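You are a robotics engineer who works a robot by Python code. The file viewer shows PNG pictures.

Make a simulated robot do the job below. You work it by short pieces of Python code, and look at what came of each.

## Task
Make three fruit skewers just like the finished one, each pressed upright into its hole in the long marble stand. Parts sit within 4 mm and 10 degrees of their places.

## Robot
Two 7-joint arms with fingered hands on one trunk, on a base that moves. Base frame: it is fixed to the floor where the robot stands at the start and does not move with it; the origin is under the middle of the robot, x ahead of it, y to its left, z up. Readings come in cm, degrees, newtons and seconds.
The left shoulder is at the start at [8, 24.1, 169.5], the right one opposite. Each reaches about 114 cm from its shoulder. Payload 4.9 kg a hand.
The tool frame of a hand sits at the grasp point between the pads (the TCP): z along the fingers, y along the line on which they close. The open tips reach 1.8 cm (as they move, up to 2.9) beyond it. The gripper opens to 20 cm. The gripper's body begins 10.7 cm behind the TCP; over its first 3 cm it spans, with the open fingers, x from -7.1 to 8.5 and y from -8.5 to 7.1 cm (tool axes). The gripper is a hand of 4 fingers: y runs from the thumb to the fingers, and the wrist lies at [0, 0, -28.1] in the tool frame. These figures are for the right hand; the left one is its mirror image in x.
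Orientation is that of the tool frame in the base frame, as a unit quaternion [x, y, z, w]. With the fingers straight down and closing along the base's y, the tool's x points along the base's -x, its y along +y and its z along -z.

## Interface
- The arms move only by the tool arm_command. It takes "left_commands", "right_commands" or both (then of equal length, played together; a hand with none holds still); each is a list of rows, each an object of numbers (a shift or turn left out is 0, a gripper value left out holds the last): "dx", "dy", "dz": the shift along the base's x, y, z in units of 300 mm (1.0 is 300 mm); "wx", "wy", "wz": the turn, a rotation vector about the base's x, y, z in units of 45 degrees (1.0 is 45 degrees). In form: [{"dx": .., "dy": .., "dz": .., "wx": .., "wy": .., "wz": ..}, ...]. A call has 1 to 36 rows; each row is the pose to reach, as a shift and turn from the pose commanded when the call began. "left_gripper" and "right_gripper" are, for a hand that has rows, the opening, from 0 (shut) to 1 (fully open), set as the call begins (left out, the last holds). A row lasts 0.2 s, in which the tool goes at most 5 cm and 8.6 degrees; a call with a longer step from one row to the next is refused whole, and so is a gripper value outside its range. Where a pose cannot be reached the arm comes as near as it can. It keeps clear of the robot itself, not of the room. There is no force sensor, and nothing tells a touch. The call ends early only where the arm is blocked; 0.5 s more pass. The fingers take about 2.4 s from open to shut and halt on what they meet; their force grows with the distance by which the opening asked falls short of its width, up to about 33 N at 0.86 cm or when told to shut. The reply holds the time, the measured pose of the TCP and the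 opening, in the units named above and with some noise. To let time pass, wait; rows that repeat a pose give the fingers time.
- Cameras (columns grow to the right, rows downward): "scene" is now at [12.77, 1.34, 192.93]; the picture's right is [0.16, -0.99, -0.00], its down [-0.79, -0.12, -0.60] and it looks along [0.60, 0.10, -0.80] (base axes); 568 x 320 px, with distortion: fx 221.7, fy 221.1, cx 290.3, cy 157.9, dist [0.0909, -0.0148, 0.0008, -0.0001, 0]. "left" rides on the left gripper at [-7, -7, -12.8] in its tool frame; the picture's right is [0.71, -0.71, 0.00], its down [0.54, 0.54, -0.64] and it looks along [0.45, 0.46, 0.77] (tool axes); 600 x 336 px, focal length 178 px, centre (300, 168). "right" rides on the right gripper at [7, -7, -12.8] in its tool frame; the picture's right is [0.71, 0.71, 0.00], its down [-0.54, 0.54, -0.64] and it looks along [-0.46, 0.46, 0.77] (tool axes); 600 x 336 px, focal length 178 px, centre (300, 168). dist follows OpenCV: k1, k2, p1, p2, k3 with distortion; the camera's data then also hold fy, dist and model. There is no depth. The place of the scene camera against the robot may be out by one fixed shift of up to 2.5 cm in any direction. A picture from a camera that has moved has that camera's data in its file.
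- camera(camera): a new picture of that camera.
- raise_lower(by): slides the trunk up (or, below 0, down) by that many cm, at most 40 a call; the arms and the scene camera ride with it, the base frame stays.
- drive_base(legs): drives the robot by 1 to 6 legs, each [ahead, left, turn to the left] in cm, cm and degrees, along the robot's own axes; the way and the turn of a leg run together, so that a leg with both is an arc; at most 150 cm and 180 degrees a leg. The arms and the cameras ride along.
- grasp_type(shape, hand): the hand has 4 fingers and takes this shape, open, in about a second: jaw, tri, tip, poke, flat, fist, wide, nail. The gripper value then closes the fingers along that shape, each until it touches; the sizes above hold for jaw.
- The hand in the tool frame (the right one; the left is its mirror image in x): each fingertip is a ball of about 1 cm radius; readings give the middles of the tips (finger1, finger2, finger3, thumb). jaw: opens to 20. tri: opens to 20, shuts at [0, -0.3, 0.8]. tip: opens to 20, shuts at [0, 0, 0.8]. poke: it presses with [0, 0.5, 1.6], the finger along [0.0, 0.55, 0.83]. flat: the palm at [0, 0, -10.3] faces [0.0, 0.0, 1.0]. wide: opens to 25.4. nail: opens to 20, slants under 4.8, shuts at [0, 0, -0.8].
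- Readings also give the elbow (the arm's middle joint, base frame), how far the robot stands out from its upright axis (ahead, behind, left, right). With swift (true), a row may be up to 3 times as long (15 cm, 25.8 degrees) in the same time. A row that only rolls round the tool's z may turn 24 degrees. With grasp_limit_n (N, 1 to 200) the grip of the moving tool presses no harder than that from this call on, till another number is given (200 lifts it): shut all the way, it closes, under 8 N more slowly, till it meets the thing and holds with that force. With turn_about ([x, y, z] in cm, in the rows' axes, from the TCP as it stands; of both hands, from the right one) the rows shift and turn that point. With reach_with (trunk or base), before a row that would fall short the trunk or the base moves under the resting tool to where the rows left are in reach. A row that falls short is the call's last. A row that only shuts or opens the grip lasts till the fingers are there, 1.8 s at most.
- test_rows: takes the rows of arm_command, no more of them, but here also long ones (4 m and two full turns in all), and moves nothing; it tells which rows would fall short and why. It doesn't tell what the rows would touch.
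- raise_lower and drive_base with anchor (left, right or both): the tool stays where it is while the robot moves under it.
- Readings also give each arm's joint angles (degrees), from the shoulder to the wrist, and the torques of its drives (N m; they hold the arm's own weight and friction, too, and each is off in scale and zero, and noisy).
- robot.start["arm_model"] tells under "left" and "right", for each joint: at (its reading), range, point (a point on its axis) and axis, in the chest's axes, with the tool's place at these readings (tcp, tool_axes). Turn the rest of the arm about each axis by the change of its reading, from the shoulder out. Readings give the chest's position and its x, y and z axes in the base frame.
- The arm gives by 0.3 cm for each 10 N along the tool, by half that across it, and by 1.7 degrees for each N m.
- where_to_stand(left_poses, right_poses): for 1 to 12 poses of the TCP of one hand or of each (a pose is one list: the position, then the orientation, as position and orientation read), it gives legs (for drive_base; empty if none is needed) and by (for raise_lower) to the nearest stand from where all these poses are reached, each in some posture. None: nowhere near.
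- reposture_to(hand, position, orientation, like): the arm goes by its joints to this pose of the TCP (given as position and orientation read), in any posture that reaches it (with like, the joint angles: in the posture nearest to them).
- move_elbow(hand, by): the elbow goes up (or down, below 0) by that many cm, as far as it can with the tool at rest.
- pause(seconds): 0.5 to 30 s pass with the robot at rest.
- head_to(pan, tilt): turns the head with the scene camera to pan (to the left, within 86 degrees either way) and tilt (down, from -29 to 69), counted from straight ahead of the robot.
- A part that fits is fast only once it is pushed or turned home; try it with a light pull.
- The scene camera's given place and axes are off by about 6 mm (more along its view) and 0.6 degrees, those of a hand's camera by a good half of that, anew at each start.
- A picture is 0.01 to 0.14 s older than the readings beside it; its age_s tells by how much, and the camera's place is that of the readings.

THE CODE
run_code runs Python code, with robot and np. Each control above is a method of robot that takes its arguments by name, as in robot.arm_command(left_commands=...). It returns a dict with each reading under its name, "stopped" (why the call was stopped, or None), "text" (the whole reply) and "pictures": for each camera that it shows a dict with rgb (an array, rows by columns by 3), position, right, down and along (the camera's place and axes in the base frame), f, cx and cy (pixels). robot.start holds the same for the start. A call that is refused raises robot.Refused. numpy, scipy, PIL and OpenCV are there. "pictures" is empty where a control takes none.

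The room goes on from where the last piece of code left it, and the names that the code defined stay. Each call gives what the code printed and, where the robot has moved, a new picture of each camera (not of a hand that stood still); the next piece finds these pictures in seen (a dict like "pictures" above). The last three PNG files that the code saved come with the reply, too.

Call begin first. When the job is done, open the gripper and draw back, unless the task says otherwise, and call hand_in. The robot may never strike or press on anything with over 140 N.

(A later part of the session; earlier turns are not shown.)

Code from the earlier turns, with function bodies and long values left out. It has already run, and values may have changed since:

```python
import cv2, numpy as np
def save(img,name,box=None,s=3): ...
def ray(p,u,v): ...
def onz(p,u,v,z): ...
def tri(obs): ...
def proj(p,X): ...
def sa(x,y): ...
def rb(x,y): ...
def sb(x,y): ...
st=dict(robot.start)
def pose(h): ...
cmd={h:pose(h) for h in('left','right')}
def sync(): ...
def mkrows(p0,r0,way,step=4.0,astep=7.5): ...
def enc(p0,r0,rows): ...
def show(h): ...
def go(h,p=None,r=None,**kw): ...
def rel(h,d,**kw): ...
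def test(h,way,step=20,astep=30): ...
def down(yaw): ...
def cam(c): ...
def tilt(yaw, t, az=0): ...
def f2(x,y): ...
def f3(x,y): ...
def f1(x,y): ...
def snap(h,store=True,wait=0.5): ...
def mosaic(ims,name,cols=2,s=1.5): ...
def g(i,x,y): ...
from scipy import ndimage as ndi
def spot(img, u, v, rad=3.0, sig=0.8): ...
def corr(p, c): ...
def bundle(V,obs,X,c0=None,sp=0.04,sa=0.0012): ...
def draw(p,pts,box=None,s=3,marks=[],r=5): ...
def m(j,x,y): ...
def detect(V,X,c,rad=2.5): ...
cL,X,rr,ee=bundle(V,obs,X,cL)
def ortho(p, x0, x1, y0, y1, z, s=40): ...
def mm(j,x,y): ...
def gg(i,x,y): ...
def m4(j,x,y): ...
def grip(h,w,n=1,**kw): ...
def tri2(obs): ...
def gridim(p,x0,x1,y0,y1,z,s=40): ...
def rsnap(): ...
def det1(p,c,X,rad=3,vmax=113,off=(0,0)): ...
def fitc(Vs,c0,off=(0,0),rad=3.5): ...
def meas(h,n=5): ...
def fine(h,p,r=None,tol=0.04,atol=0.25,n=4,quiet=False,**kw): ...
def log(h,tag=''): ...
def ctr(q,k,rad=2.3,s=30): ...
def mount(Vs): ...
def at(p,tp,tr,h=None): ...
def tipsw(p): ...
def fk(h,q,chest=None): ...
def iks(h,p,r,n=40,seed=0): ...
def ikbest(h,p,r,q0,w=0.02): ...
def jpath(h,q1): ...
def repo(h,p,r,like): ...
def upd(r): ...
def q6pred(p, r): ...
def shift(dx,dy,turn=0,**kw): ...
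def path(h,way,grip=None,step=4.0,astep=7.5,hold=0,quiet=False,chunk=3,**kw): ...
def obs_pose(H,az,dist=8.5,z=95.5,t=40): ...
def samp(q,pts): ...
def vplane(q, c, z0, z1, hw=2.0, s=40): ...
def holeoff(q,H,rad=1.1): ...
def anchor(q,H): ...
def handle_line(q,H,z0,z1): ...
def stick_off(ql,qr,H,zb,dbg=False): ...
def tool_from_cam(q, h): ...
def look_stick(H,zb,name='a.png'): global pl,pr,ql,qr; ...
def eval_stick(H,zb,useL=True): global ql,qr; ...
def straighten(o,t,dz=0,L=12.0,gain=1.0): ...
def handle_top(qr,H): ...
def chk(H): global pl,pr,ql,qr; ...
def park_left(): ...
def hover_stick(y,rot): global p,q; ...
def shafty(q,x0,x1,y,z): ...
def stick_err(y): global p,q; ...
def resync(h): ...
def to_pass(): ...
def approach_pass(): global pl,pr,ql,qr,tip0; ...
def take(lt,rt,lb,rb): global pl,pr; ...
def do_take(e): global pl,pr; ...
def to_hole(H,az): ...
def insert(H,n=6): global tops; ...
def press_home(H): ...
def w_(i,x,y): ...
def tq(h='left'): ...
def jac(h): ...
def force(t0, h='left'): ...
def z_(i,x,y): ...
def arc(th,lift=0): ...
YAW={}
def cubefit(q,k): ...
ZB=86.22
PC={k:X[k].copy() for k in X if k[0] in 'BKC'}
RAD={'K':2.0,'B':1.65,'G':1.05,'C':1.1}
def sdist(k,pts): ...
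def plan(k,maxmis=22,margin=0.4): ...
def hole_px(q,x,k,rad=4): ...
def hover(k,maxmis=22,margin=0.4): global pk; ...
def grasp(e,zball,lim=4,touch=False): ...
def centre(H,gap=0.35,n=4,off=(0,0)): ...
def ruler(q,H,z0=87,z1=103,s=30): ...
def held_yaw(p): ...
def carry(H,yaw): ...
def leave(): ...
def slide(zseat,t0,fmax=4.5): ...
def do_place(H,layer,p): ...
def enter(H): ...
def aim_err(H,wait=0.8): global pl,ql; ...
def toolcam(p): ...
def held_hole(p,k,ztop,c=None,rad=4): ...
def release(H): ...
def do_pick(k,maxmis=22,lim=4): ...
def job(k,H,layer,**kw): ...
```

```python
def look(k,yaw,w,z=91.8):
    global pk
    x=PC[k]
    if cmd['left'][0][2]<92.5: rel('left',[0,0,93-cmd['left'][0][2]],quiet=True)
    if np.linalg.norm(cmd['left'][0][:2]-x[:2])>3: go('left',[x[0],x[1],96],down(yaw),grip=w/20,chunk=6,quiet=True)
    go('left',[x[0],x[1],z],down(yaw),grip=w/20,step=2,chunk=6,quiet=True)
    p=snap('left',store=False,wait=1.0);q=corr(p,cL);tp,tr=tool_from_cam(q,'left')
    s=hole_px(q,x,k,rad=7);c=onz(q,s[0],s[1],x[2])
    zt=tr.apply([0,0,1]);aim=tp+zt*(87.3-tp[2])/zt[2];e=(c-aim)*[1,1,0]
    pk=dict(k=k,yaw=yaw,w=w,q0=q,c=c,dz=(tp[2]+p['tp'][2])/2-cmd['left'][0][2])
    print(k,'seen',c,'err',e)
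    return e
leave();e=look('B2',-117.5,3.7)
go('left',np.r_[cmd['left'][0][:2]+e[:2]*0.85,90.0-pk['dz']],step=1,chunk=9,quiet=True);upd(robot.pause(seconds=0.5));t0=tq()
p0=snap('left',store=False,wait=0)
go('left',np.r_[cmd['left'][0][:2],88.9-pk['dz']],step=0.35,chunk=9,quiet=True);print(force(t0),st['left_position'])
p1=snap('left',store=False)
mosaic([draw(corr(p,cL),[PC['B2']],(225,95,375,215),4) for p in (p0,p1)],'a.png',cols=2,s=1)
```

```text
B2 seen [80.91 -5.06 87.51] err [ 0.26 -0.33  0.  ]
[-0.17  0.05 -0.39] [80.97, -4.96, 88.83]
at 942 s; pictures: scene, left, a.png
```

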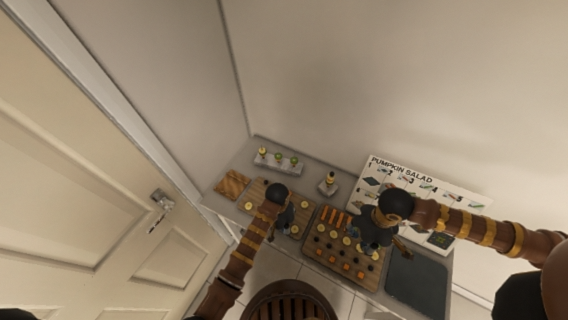

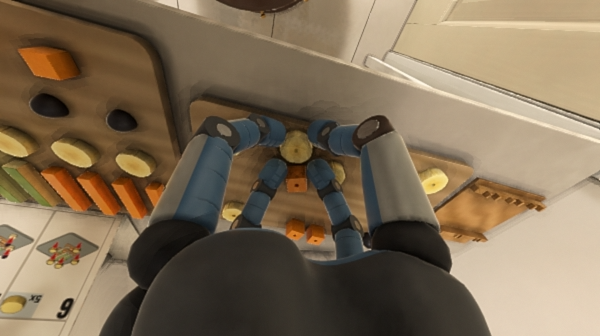

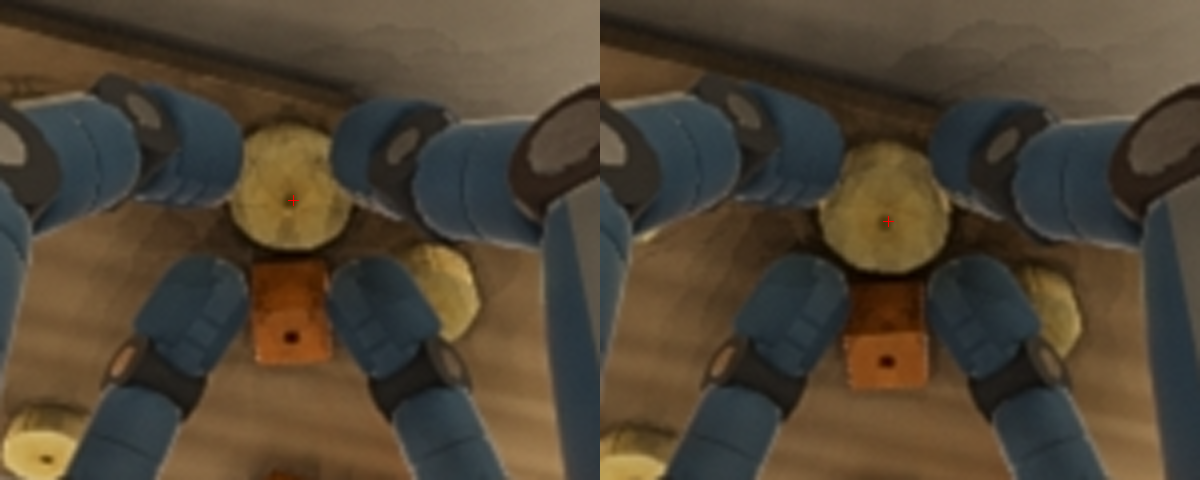

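```python
rel('left',[-0.3,-1.45,0],step=0.3,chunk=9,quiet=True);print(force(t0))
p0=snap('left',store=False)
rel('left',[0.06,0.3,0.3],step=0.3,chunk=9,quiet=True)
rel('left',[0,0,2.6],step=1,chunk=9,quiet=True)
p=snap('left',store=False,wait=1);q=corr(p,cL)
x=PC['B2']+[-0.15,-1.1,0];s=hole_px(q,x,'B2',rad=7);c=onz(q,s[0],s[1],x[2]);print(c)
mosaic([draw(corr(p_,cL),[c],(225,85,375,205),4) for p_ in (p0,p)],'a.png',cols=2,s=1)
PC['B2']=c
for k in ('B2','B3','B1'): print(k,np.round(plan(k),2))
```

```text
[-0.39  0.44  0.51]
[80.47 -5.98 87.51]
B2 [-104.      4.1     0.58    0.  ]
B3 [-114.      4.14    0.08    0.  ]
B1 [-136.      4.14    0.82    0.  ]
at 947 s; pictures: scene, left, a.png
```

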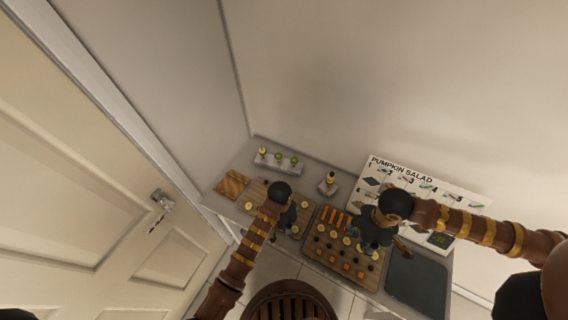

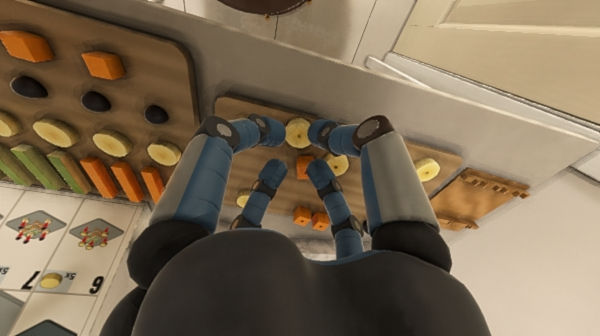

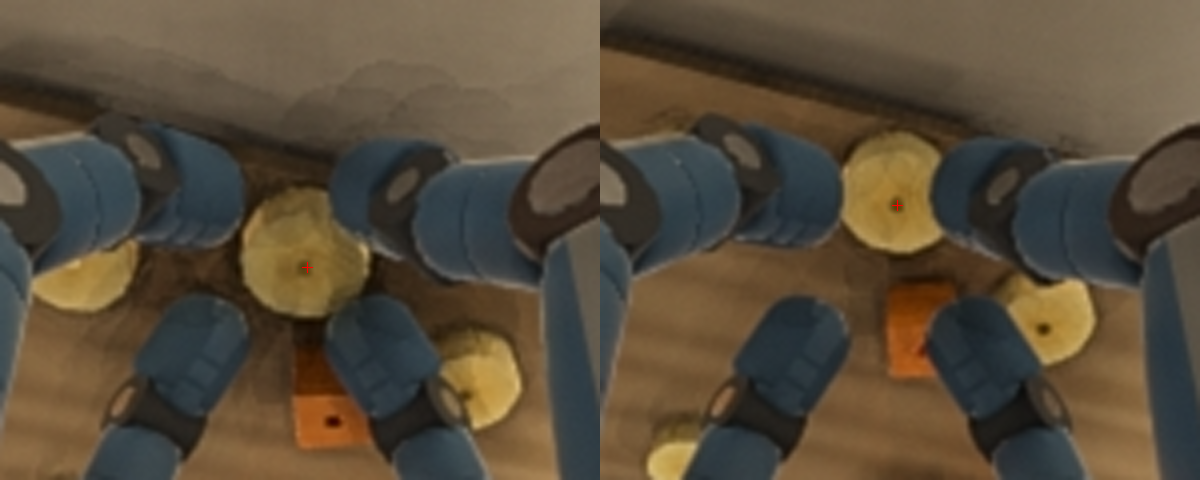

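```python
def do_pick(k,maxmis=22,lim=4):
    leave();e=hover(k,maxmis)
    assert np.abs(e).max()<0.9
    if np.abs(e).max()>0.35:
        rel('left',e*0.8,quiet=True,hold=1);e=e*0.2
    p=grasp(e,{'C':87.3,'K':87.35,'B':87.35,'G':87.5}[k[0]],lim,touch=k[0] in 'KB')
    assert p['w']>2*RAD[k[0]]-0.9 and pk['hole'] is not None and np.abs(pk['hole'][:2]).max()<0.7
    return p
job('B2','H2',2)
print(np.round(plan('B3'),2))
```

```text
B2 yaw -104.0 w 4.10 clear 0.58 mis 0 seen-map [ 0.02 -0.11] err [ 0.41 -0.27] z 91.67 91.61
F [-0.25 -0.76  1.89] z0 88.11 w 2.91 2.87 tips mean [0.02 0.01 0.77] hole [-0.06  0.05  0.62]
centred 3 [-0.01 -0.03 -0.03] [-0.1  -0.01  0.62]
 try (0, 0) F [-0.15  1.4   0.57] at [-0.08 -0.16 -0.9 ] hole moved 0.06
 seat z 94.31 (want 94.15) F [-0.26 -0.18  5.57] max side 1.0
[-114.      4.14    0.08    0.  ]
at 983 s; pictures: scene, left, j_B2.png
```

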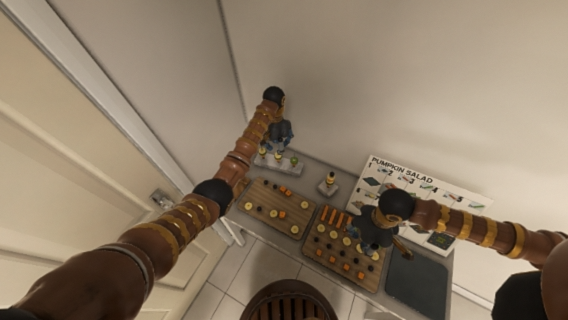

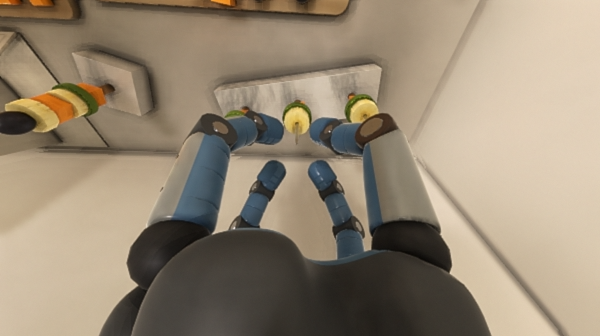

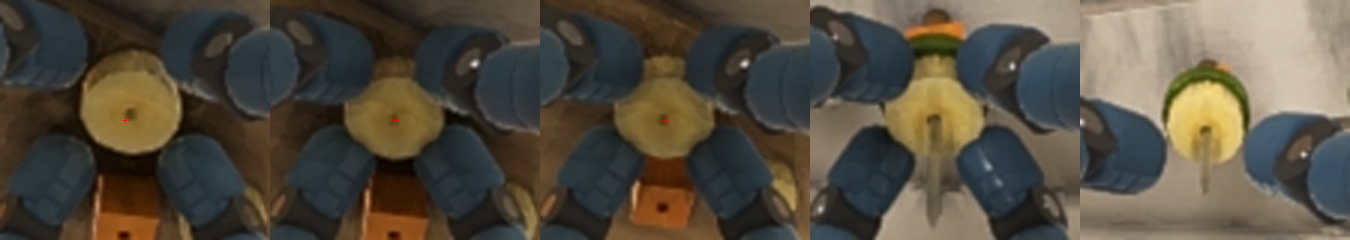

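```python
job('B3','H1',2)
for k in PC: print(k,np.round(plan(k,10),2))
```

```text
B3 yaw -114.0 w 4.14 clear 0.08 mis 0 seen-map [ 0.03 -0.05] err [ 0.19 -0.05] z 91.62 91.74
F [-1.25  1.07  2.72] z0 88.15 w 2.99 2.99 tips mean [-0.02  0.02  0.77] hole [-0.    0.07  0.66]
centred 3 [-0.01  0.08 -0.03] [-0.    0.05  0.66]
 try (0, 0) F [ 0.35  1.2  -0.1 ] at [-0.07 -0.09 -0.96] hole moved 0.03
 seat z 94.13 (want 94.15) F [-0.13  0.71  5.82] max side 1.6
B1 [-136.      4.14    3.02    0.  ]
B5 [-136.      4.14    4.47    0.  ]
B6 [-132.      4.14    0.71    0.  ]
C2 [-158.      3.04    3.92    0.  ]
C4 [-110.      3.08   -1.14    9.  ]
C5 [-168.      3.08   -1.6     9.  ]
G1 [-132.      2.94    0.2     0.  ]
G2 [-136.      2.94    1.21    0.  ]
G3 [-132.      2.94    0.62    0.  ]
at 1020 s; pictures: scene, left, j_B3.png
```

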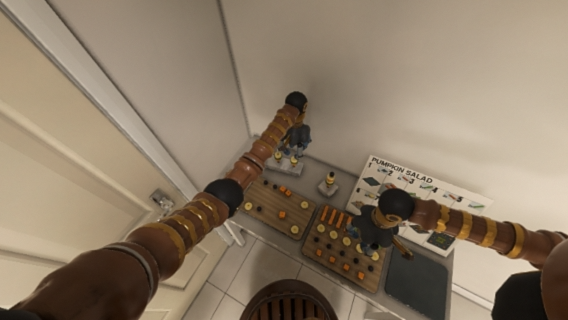

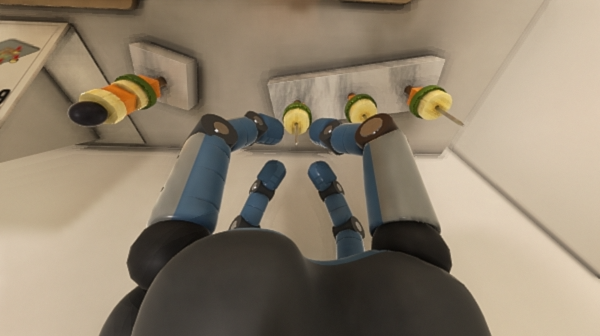

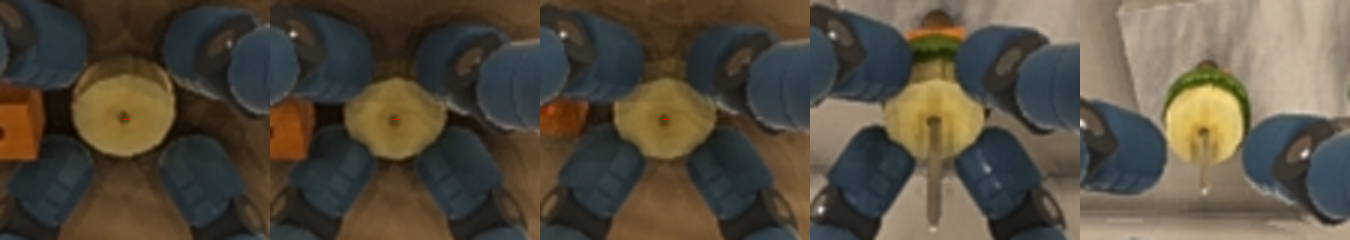

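```python
job('C2','H3',3,maxmis=6)
print(st['left_elbow'],st['left_joints'] if 'left_joints' in st else '')
```

```text
C2 yaw -158.0 w 3.04 clear 3.92 mis 0 seen-map [ 0.07 -0.09] err [ 0.05 -0.12] z 91.72 91.79
F [ 0.29 -0.15  0.36] z0 88.09 w 1.77 1.77 tips mean [0.07 0.03 0.82] hole [ 0.01  0.   -0.33]
 cube turn in hand -2.0 hand yaw -181.0
centred 3 [ 0.12  0.02 -0.03] [-0.05 -0.02 -0.33]
 try (0, 0) F [-0.53 -0.51  0.63] at [-0.01  0.12 -0.96] hole moved 0.04
 seat z 95.51 (want 95.42) F [-1.15 -0.19  7.14] max side 3.0
[64.86, 11.02, 130.38]
at 1052 s; pictures: scene, left, j_C2.png
```

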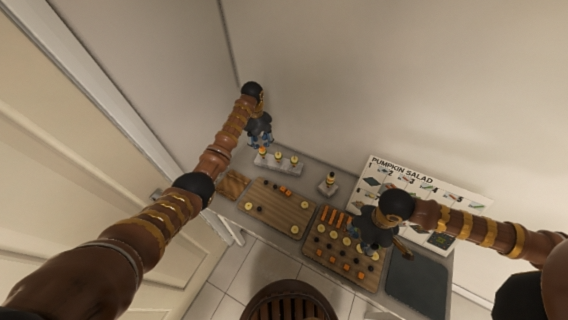

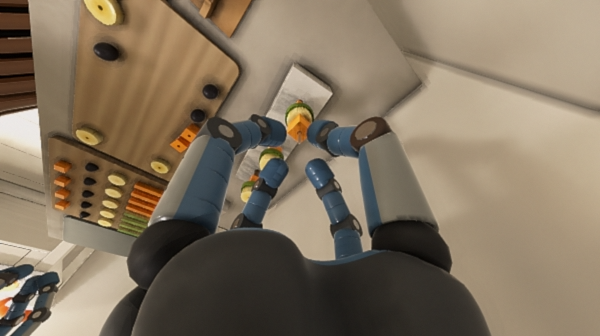

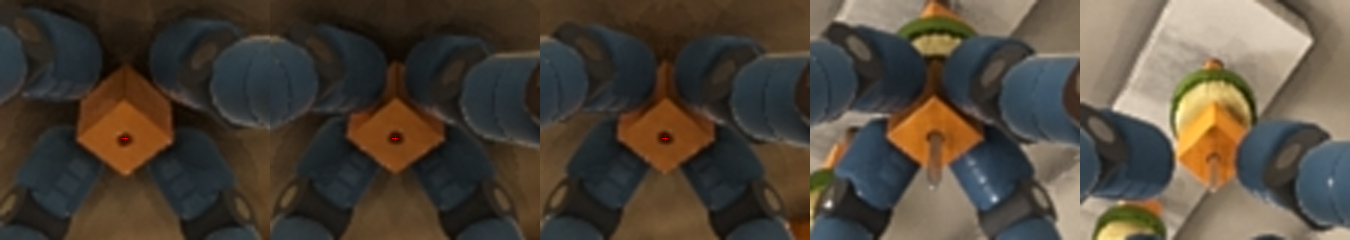

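```python
def push_cube(k,d=4.0,a=6.0):
    leave();x=PC[k].copy();ya=(YAW[k]+45)%90-45
    n=np.array([np.cos(np.radians(ya)),np.sin(np.radians(ya))])
    f=x[:2]+n*1.1+[1.5,0]+[0,n[1]*1.0];c=f-[a,0]
    go('left',[c[0],c[1],96],down(-180),grip=2*(a-1)/20,chunk=6,quiet=True)
    go('left',[c[0],c[1],91],step=2,chunk=6,quiet=True)
    p=snap('left',store=False,wait=1);q=corr(p,cL);tp,tr=tool_from_cam(q,'left')
    s=hole_px(q,x,k);xs=x if s is None else onz(q,s[0],s[1],x[2])
    tips=tp+tr.apply(p['tips']);j=tips[:,0].argmax();e=np.r_[f+(xs-x)[:2]-tips[j,:2],0];print('seen',xs,'tip',tips[j],'e',e)
    assert np.abs(e).max()<0.9
    zlow=tips[:,2].min()
    rel('left',e*0.85+[0,0,89.3-zlow],step=0.8,chunk=9,quiet=True);upd(robot.pause(seconds=0.5));t0=tq()
    for dz in (-0.7,-0.7,-0.45):
        rel('left',[0,0,dz],step=0.4,chunk=9,quiet=True);F=force(t0)
        if F[2]>3.5: print('touch',F,st['left_position']);break
    p0=snap('left',store=False,wait=0);assert st['left_position'][2]<88.7
    rel('left',[-d-0.5,0,0],step=0.35,chunk=18,quiet=True);print(force(t0))
    p1=snap('left',store=False)
    rel('left',[0.4,0,0],quiet=True);rel('left',[0,0,4],step=1,chunk=9,quiet=True)
    PC[k]=xs+[-d,0,0]
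    return [p,p0,p1]
ps=push_cube('C4')
mosaic([draw(corr(p_,cL),[PC['C4']],(180,70,420,250),2) for p_ in ps],'a.png',cols=3,s=1)
```

```text
seen [95.28 -0.7  88.4 ] tip [97.58 -0.9  90.15] e [ 0.28 -0.19  0.  ]
[-0.15  1.11  2.63]
at 1066 s; pictures: scene, left, a.png
```

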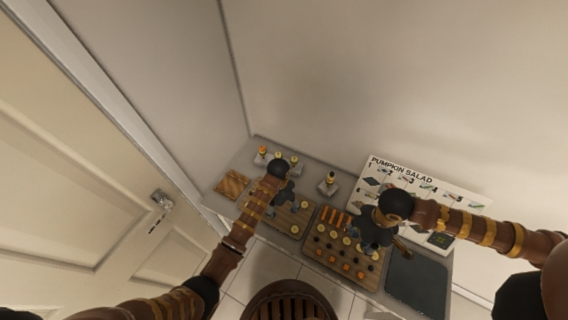

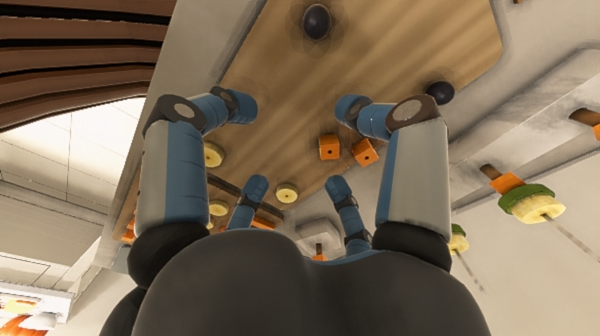

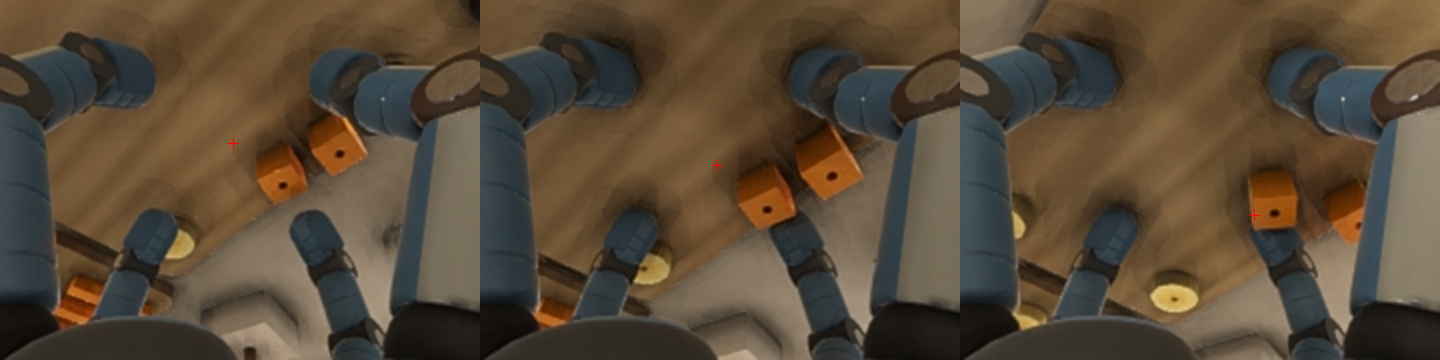

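```python
def remeasure(q,k,rad=8,guess=None):
    x=PC[k] if guess is None else guess
    s=hole_px(q,x,k,rad);c=onz(q,s[0],s[1],x[2]);X['_']=c;a,hw,im=cubefit(q,'_');X.pop('_');return c,a,hw,im
p=snap('left',store=False);q=corr(p,cL)
c4=remeasure(q,'C4',5,onz(q,330,153,88.42));c5=remeasure(q,'C5',5)
print(c4[:3],c5[:3])
mosaic([c4[3].astype(np.uint8),c5[3].astype(np.uint8)],'a.png',s=2)
PC['C4'],YAW['C4']=c4[:2];PC['C5'],YAW['C5']=c5[:2]
print(plan('C4',6),plan('C4',12))
```

```text
(array([91.8 ,  0.08, 88.42]), np.float64(54.0), np.float64(1.1500000000000001)) (array([95.7 ,  2.71, 88.39]), np.float64(82.0), np.float64(1.1700000000000002))
(np.float64(-120.0), 3.040000000000001, np.float64(0.08714371224091533), np.float64(6.0)) (np.float64(-114.0), 3.120000000000001, np.float64(0.3947991630767338), np.float64(12.0))
at 1067 s; pictures: scene, a.png
```

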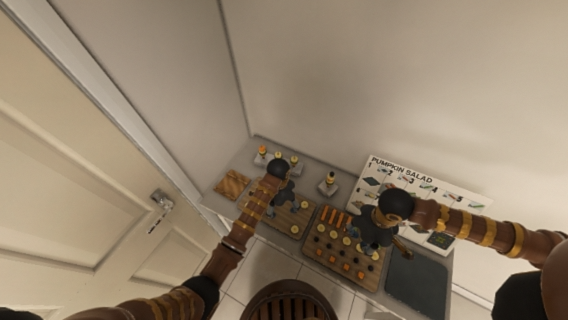

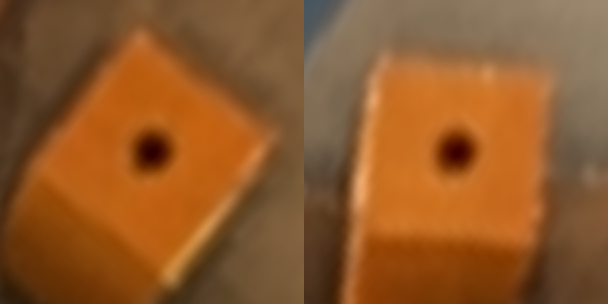

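```python
job('C4','H2',3,maxmis=12)
```

```text
C4 yaw -114.0 w 3.12 clear 0.39 mis 12 seen-map [0.09 0.01] err [ 0.25 -0.11] z 91.83 91.89
F [-0.52 -0.8   6.08] z0 88.17 w 2.07 2.07 tips mean [0.01 0.01 0.75] hole [-0.02  0.07 -0.25]
 cube turn in hand -7.0 hand yaw -176.0
centred 2 [ 0.   -0.07  0.02] [-0.06  0.04 -0.25]
 try (0, 0) F [-0.23  0.34  0.38] at [-0.06 -0.04 -1.14] hole moved 0.01
 seat z 95.41 (want 95.42) F [-0.68  0.16  4.82] max side 1.2
at 1098 s; pictures: scene, left, j_C4.png
```

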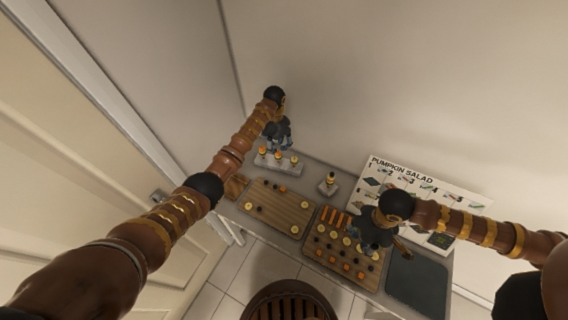

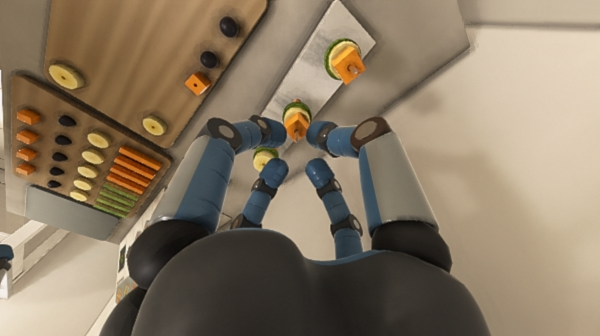

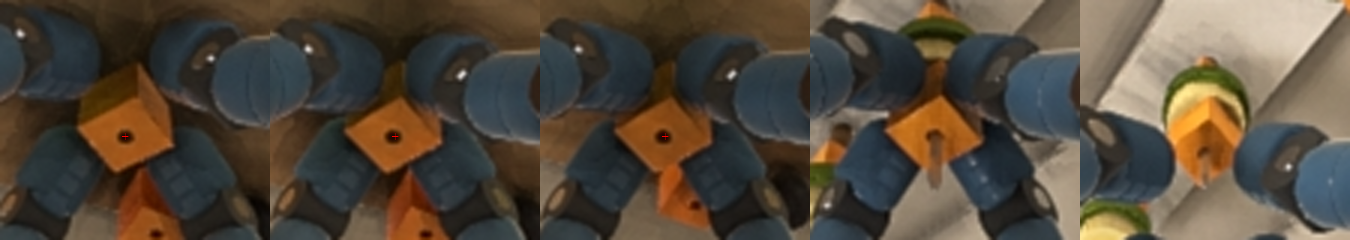

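```python
def push_cube(k,d=(-4.0,-0.8),a=6.0,oy=0.1):
    leave();x=PC[k].copy()
    f=x[:2]+[2.7,oy];c=f-[a,0]
    go('left',[c[0],c[1],96],down(-180),grip=2*(a-1)/20,chunk=6,quiet=True)
    go('left',[c[0],c[1],91],step=2,chunk=6,quiet=True)
    p=snap('left',store=False,wait=1);q=corr(p,cL);tp,tr=tool_from_cam(q,'left')
    s=hole_px(q,x,k);xs=x if s is None else onz(q,s[0],s[1],x[2])
    tips=tp+tr.apply(p['tips']);j=tips[:,0].argmax();e=np.r_[f+(xs-x)[:2]-tips[j,:2],0];print('seen',xs,'tip',tips[j],'e',e)
    assert np.abs(e).max()<0.9
    zlow=tips[:,2].min()
    rel('left',e*0.85+[0,0,89.3-zlow],step=0.8,chunk=9,quiet=True);upd(robot.pause(seconds=0.5));t0=tq()
    for dz in (-0.7,-0.7,-0.35):
        rel('left',[0,0,dz],step=0.4,chunk=9,quiet=True);F=force(t0)
        if F[2]>3.5: print('touch',F,st['left_position']);break
    p0=snap('left',store=False,wait=0);assert st['left_position'][2]<88.7
    rel('left',[d[0]-0.6,d[1],0],step=0.35,chunk=18,quiet=True);print(force(t0))
    p1=snap('left',store=False)
    rel('left',[0.4,0,0],quiet=True);rel('left',[0,0,4],step=1,chunk=9,quiet=True)
    PC[k]=xs+[d[0],d[1],0]
    return [p,p0,p1]
ps=push_cube('C5')
mosaic([draw(corr(p_,cL),[PC['C5']],(180,70,420,250),2) for p_ in ps],'a.png',cols=3,s=1)
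```

```text
seen [95.87  2.77 88.39] tip [98.25  2.85 90.07] e [0.32 0.02 0.  ]
[0.03 0.99 4.48]
at 1112 s; pictures: scene, left, a.png
```

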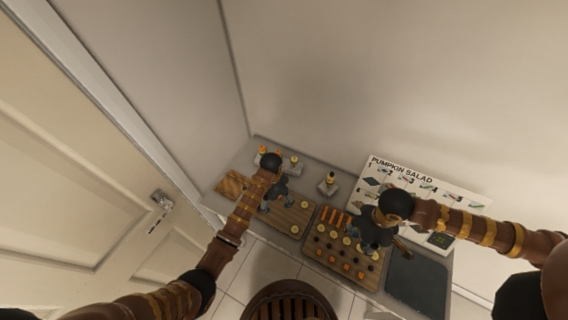

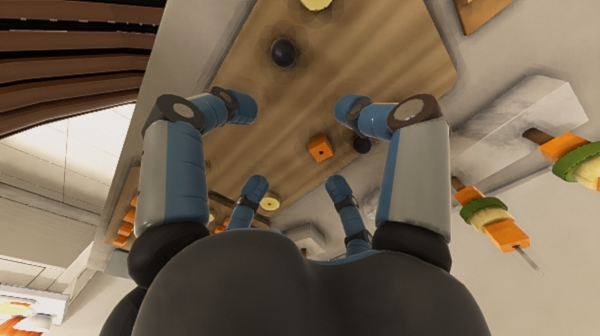

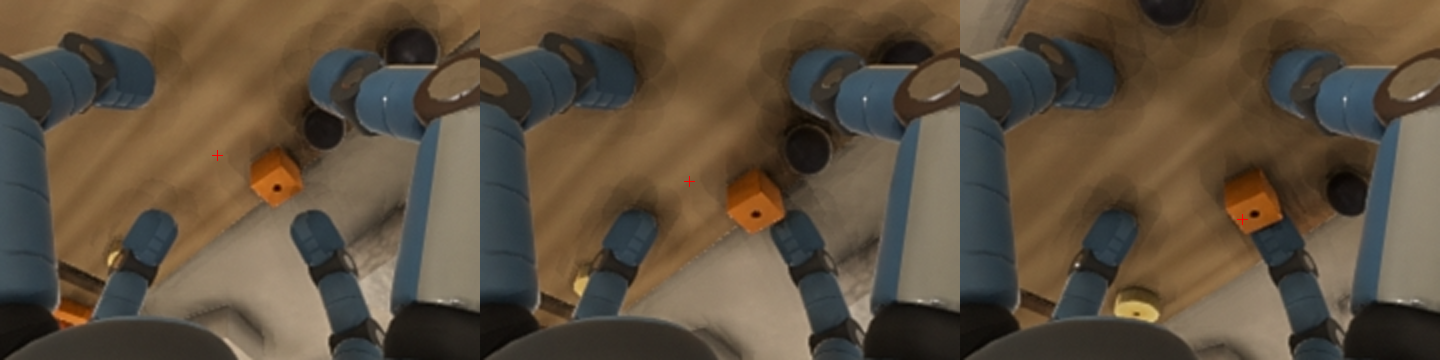

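```python
p=snap('left',store=False);q=corr(p,cL)
c5=remeasure(q,'C5',5,onz(q,321,153,88.42));print(c5[:3]);PC['C5'],YAW['C5']=c5[:2]
pl_=plan('C5',6);print(pl_)
assert pl_[2]>0.1
job('C5','H1',3,maxmis=6)
```

```text
(array([91.89,  2.85, 88.42]), np.float64(79.0), np.float64(1.11))
(np.float64(-96.0), 3.040000000000001, np.float64(0.6518547389578018), np.float64(5.0))
C5 yaw -96.0 w 3.04 clear 0.65 mis 5 seen-map [-0.03 -0.1 ] err [ 0.04 -0.31] z 91.92 91.83
F [-1.75 -0.16  4.23] z0 88.14 w 1.95 1.95 tips mean [0.02 0.06 0.8 ] hole [-0.03  0.03 -0.28]
 cube turn in hand -4.0 hand yaw -179.0
centred 3 [-0.07  0.03  0.01] [-0.07  0.05 -0.28]
 try (0, 0) F [-0.01  0.04  0.26] at [-0.06  0.12 -0.8 ] hole moved 0.04
 seat z 95.36 (want 95.42) F [-1.33  0.2   6.77] max side 1.3
at 1145 s; pictures: scene, left, j_C5.png
```

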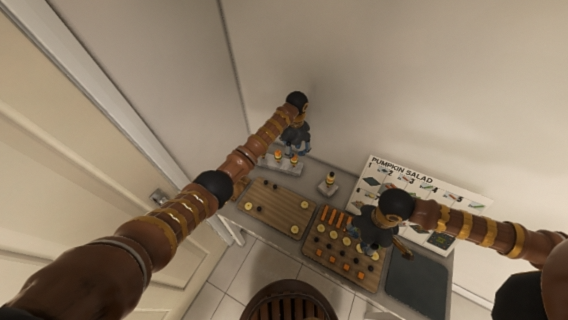

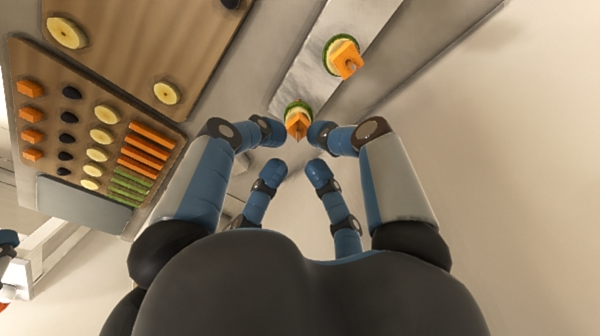

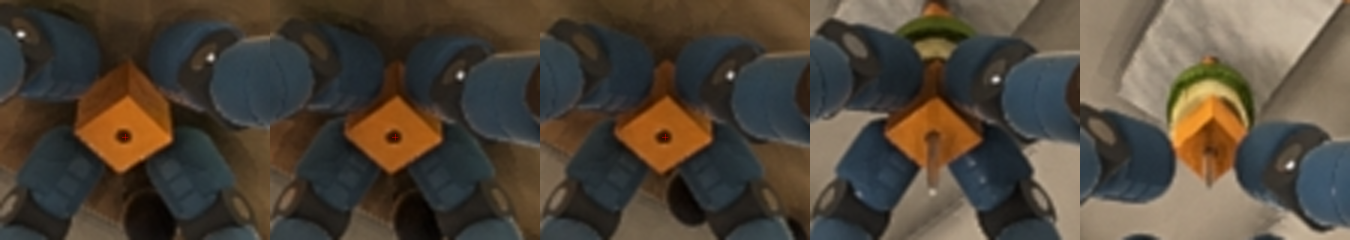

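```python
job('B6','H3',4)
```

```text
B6 yaw -132.0 w 4.14 clear 0.71 mis 0 seen-map [ 0.   -0.13] err [ 0.19 -0.32] z 91.56 91.68
F [-0.59 -1.18  5.87] z0 88.17 w 2.95 2.94 tips mean [-0.02  0.04  0.79] hole [-0.06  0.14  0.68]
centred 1 [-0.03 -0.07  0.18] [-0.08  0.13  0.68]
 try (0, 0) F [ 1.4  -0.74  0.65] at [-0.03 -0.03 -0.61] hole moved 0.08
 seat z 96.98 (want 97.62) F [ 0.72 -1.01  3.44] max side 1.0
Traceback (most recent call last):
  File "code132", line 1, in <module>
    job('B6','H3',4)
    ~~~^^^^^^^^^^^^^
  File "code119", line 3, in job
    p=do_pick(k,**kw);do_place(X[H],layer,p)
                      ~~~~~~~~^^^^^^^^^^^^^^
  File "code110", line 50, in do_place
    carry(H,yaw);t0=enter(H);slide(SEAT[layer],t0)
                             ~~~~~^^^^^^^^^^^^^^^^
  File "code110", line 36, in slide
    if abs(L_[-1,0]-zseat)>0.4: raise RuntimeError('not seated')
                                ^^^^^^^^^^^^^^^^^^^^^^^^^^^^^^^^
RuntimeError: not seated
at 1176 s; pictures: scene, left, j_B6.png
```

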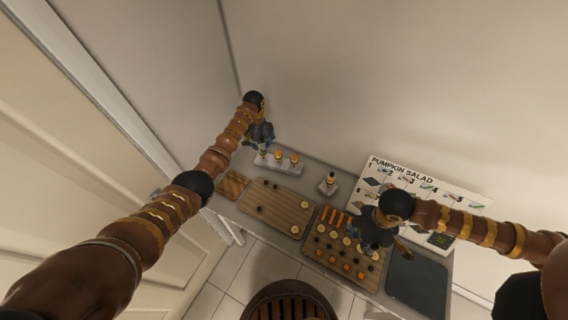

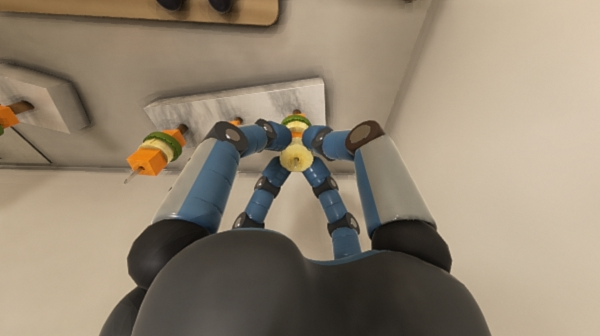

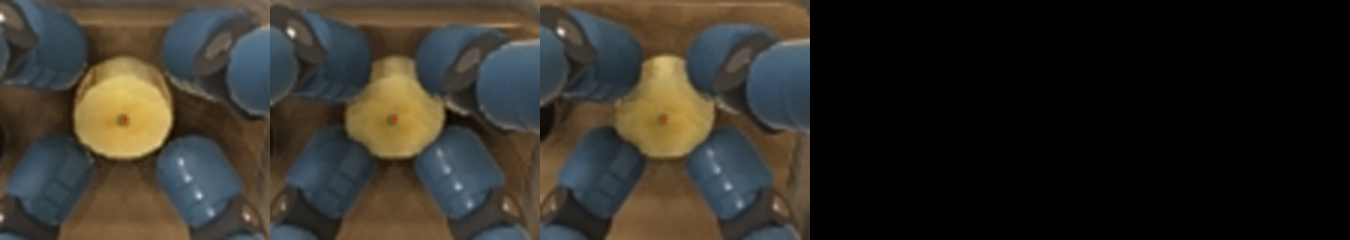

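```python
p=snap('left',store=False);q=corr(p,cL)
im0=draw(q,[[X['H3'][0],X['H3'][1],z] for z in (98.89,100.0)],(255,115,345,195),8)
release(X['H3'])
p=snap('left',store=False);q=corr(p,cL)
im1=draw(q,[[X['H3'][0],X['H3'][1],z] for z in (98.89,100.0)],(255,85,345,165),8)
mosaic([im0,im1],'a.png',s=1)
```

```text
at 1179 s; pictures: scene, left, a.png
```

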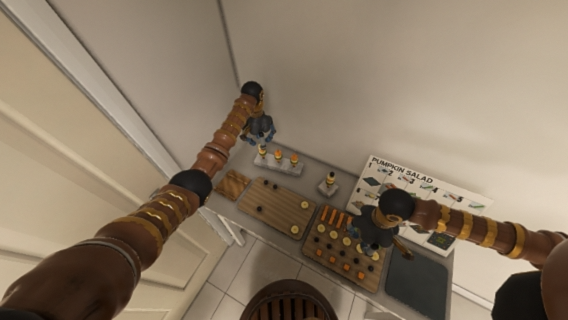

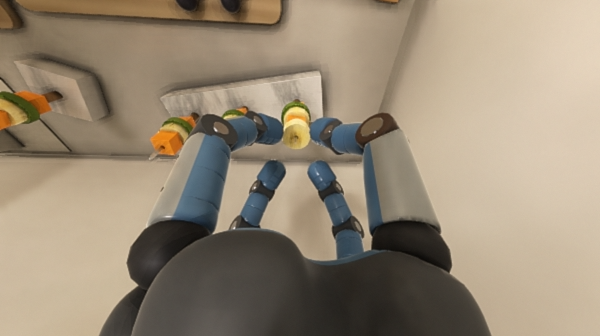

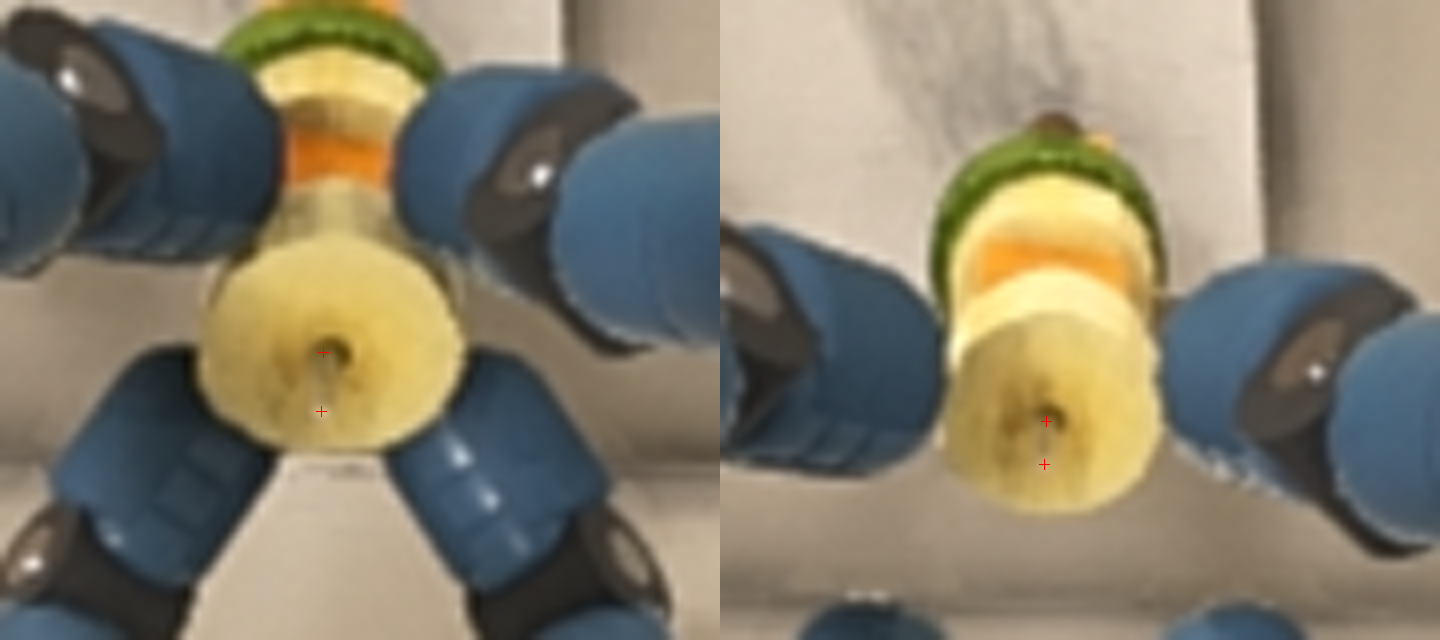

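```python
def slide(zseat,t0,fmax=4.5):
    F=force(t0);log_=[]
    while True:
        left=st['left_position'][2]-pk['zbot']-zseat
        d=0.9 if left>1.3 else (0.4 if left>0.55 else 0.2)
        lat=np.clip(F[:2]*0.03*(np.abs(F[:2])>0.8),-0.08,0.08)
        rel('left',np.r_[lat,-d],step=0.45,chunk=9,quiet=True);F=force(t0)
        log_.append(np.r_[st['left_position'][2]-pk['zbot'],F])
        if F[2]>fmax or len(log_)>24 or np.abs(F[:2]).max()>7 or log_[-1][0]<zseat-0.3 or (F[2]>2.3 and log_[-1][0]<zseat+0.1): break
    L_=np.array(log_);print(' seat z %.2f (want %.2f)'%(L_[-1,0],zseat),'F',F,'max side %.1f'%np.abs(L_[:,1:3]).max())
    if not -0.6<L_[-1,0]-zseat<0.4: raise RuntimeError('not seated')
job('B5','H2',4)
```

```text
B5 yaw -136.0 w 4.14 clear 7.06 mis 0 seen-map [ 0.1  -0.07] err [ 0.26 -0.28] z 91.51 91.52
F [-0.71 -0.15  5.32] z0 88.10 w 3.0 2.97 tips mean [0.02 0.04 0.79] hole [-0.05  0.05  0.61]
centred 3 [-0.04  0.05 -0.16] [-0.1   0.07  0.61]
 try (0, 0) F [-0.03 -0.12  1.29] at [-0.03 -0.03 -1.06] hole moved 0.01
 seat z 97.58 (want 97.62) F [-0.39  0.07  6.1 ] max side 0.6
at 1211 s; pictures: scene, left, j_B5.png
```

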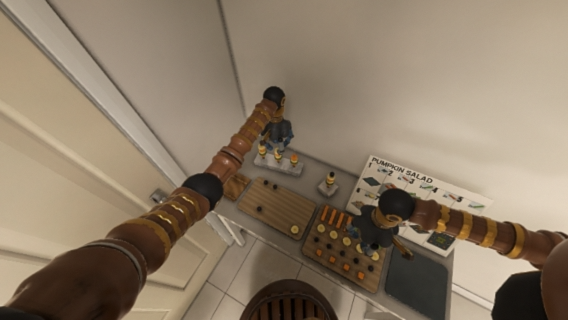

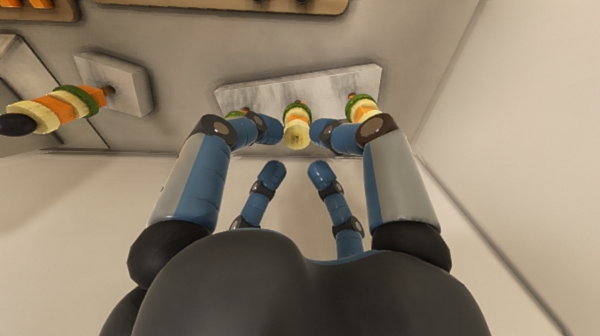

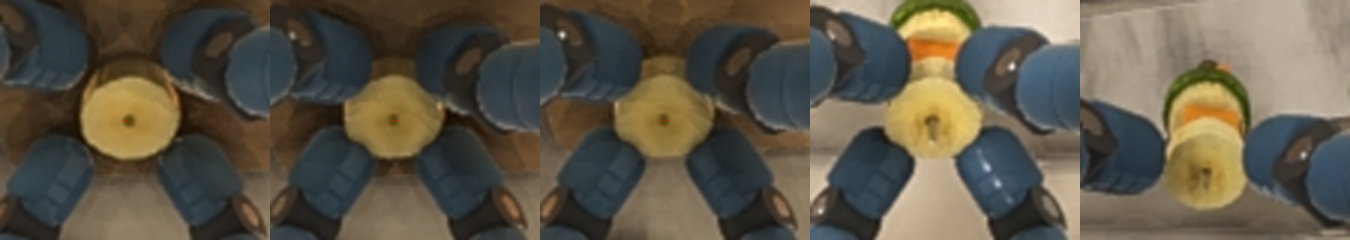

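```python
job('B1','H1',4)
```

```text
B1 yaw -136.0 w 4.14 clear 9.00 mis 0 seen-map [ 0.04 -0.09] err [ 0.19 -0.34] z 91.62 91.61
F [-0.47 -0.38  3.34] z0 88.16 w 2.94 2.94 tips mean [ 0.01 -0.01  0.81] hole [-0.05 -0.02  0.67]
centred 2 [ 0.07 -0.08  0.07] [-0.09  0.05  0.67]
 try (0, 0) F [0.12 0.1  0.09] at [ 0.19 -0.08 -0.7 ] hole moved 0.01
 seat z 97.60 (want 97.62) F [-0.52  0.46  2.31] max side 0.5
at 1243 s; pictures: scene, left, j_B1.png
```

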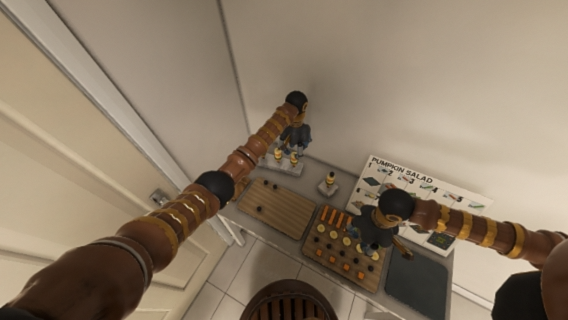

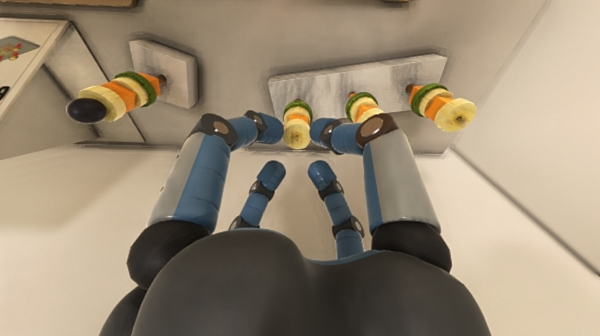

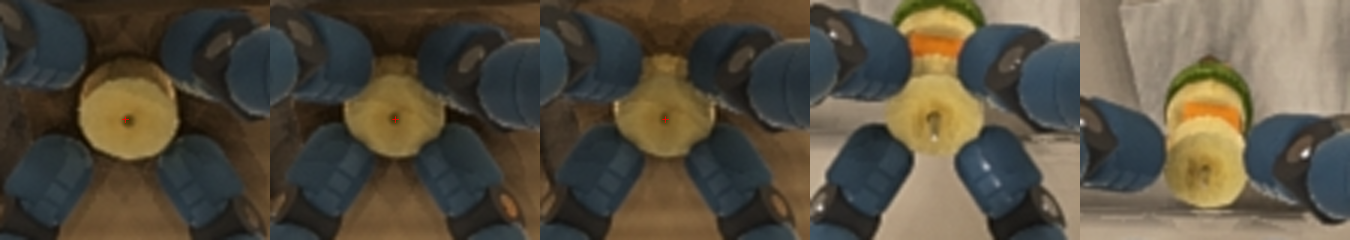

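```python
def ell_sil(q,c,a=1.05,b=1.3,n=48):
    S=np.array([a,a,b]);o=(q['position']-c)/S;d=np.linalg.norm(o);w=o/d
    u=np.cross(w,[0.3,0.5,0.1]);u/=np.linalg.norm(u);v=np.cross(w,u);t=np.linspace(0,2*np.pi,n,endpoint=False)[:,None]
    P=c+S*(w/d+np.sqrt(1-1/d**2)*(np.cos(t)*u+np.sin(t)*v))
    return np.array([proj(q,x) for x in P])
def ell_score(q,g_,c,a,b):
    uv=ell_sil(q,c,a,b);m=uv.mean(0);nrm=(uv-m);nrm/=np.linalg.norm(nrm,axis=1)[:,None]
    f=lambda w: ndi.map_coordinates(g_,w[:,::-1].T,order=1)
    return np.clip(f(uv+nrm*1.0)-f(uv-nrm*1.0),-0.2,0.6).mean()
def grape_fit(q,c0,rng=0.6,a=1.05,b=1.3):
    g_=np.log(ndi.gaussian_filter(q['rgb'][...,:2].astype(float).mean(2),0.5)+15);c=np.array(c0,float)
    for r_,s_ in ((rng,0.12),(0.12,0.03)):
        cand=[c+[dx,dy,0] for dx in np.arange(-r_,r_+1e-6,s_) for dy in np.arange(-r_,r_+1e-6,s_)]
        sc=[ell_score(q,g_,x,a,b) for x in cand];c=cand[int(np.argmax(sc))]
    return c,max(sc)
def grape_xy(q,x):
    c,s=grape_fit(q,[x[0],x[1],ZB+1.3]);return np.r_[c[:2],x[2]]
def drawell(q,c,half=30,s=8,a=1.05,b=1.3):
    uv=ell_sil(q,np.array(c),a,b,24);m=uv.mean(0).round().astype(int);box=(m[0]-half,m[1]-half,m[0]+half,m[1]+half)
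    im=draw(q|{'rgb':(255*(q['rgb']/255.)**0.6).astype(np.uint8)},[],box,s)
    for u,v in uv: cv2.circle(im,(int((u-box[0]+.5)*s),int((v-box[1]+.5)*s)),1,(255,0,0),-1)
    return im
leave()
x=PC['G3'];go('left',[x[0],x[1],97],down(-135),grip=7/20,chunk=6,quiet=True);go('left',[x[0],x[1],91],step=2,chunk=6,quiet=True)
p=snap('left',store=False,wait=1);q=corr(p,cL)
ims=[]
for k in ('G3',):
    c,s=grape_fit(q,[PC[k][0],PC[k][1],ZB+1.3]);print(k,PC[k],c,s);ims.append(drawell(q,c))
go('left',[x[0]+2.0,x[1],89.5],step=2,chunk=6,quiet=True,grip=10/20)
p=snap('left',store=False,wait=1);q=corr(p,cL);c,s=grape_fit(q,c);print(c,s);ims.append(drawell(q,c))
mosaic(ims,'a.png',s=1.3)
```

```text
G3 [81.86  6.95 88.8 ] [81.74  7.04 87.52] 0.5108901013294918
[81.74  6.95 87.52] 0.5036525087761726
at 1250 s; pictures: scene, left, a.png
```

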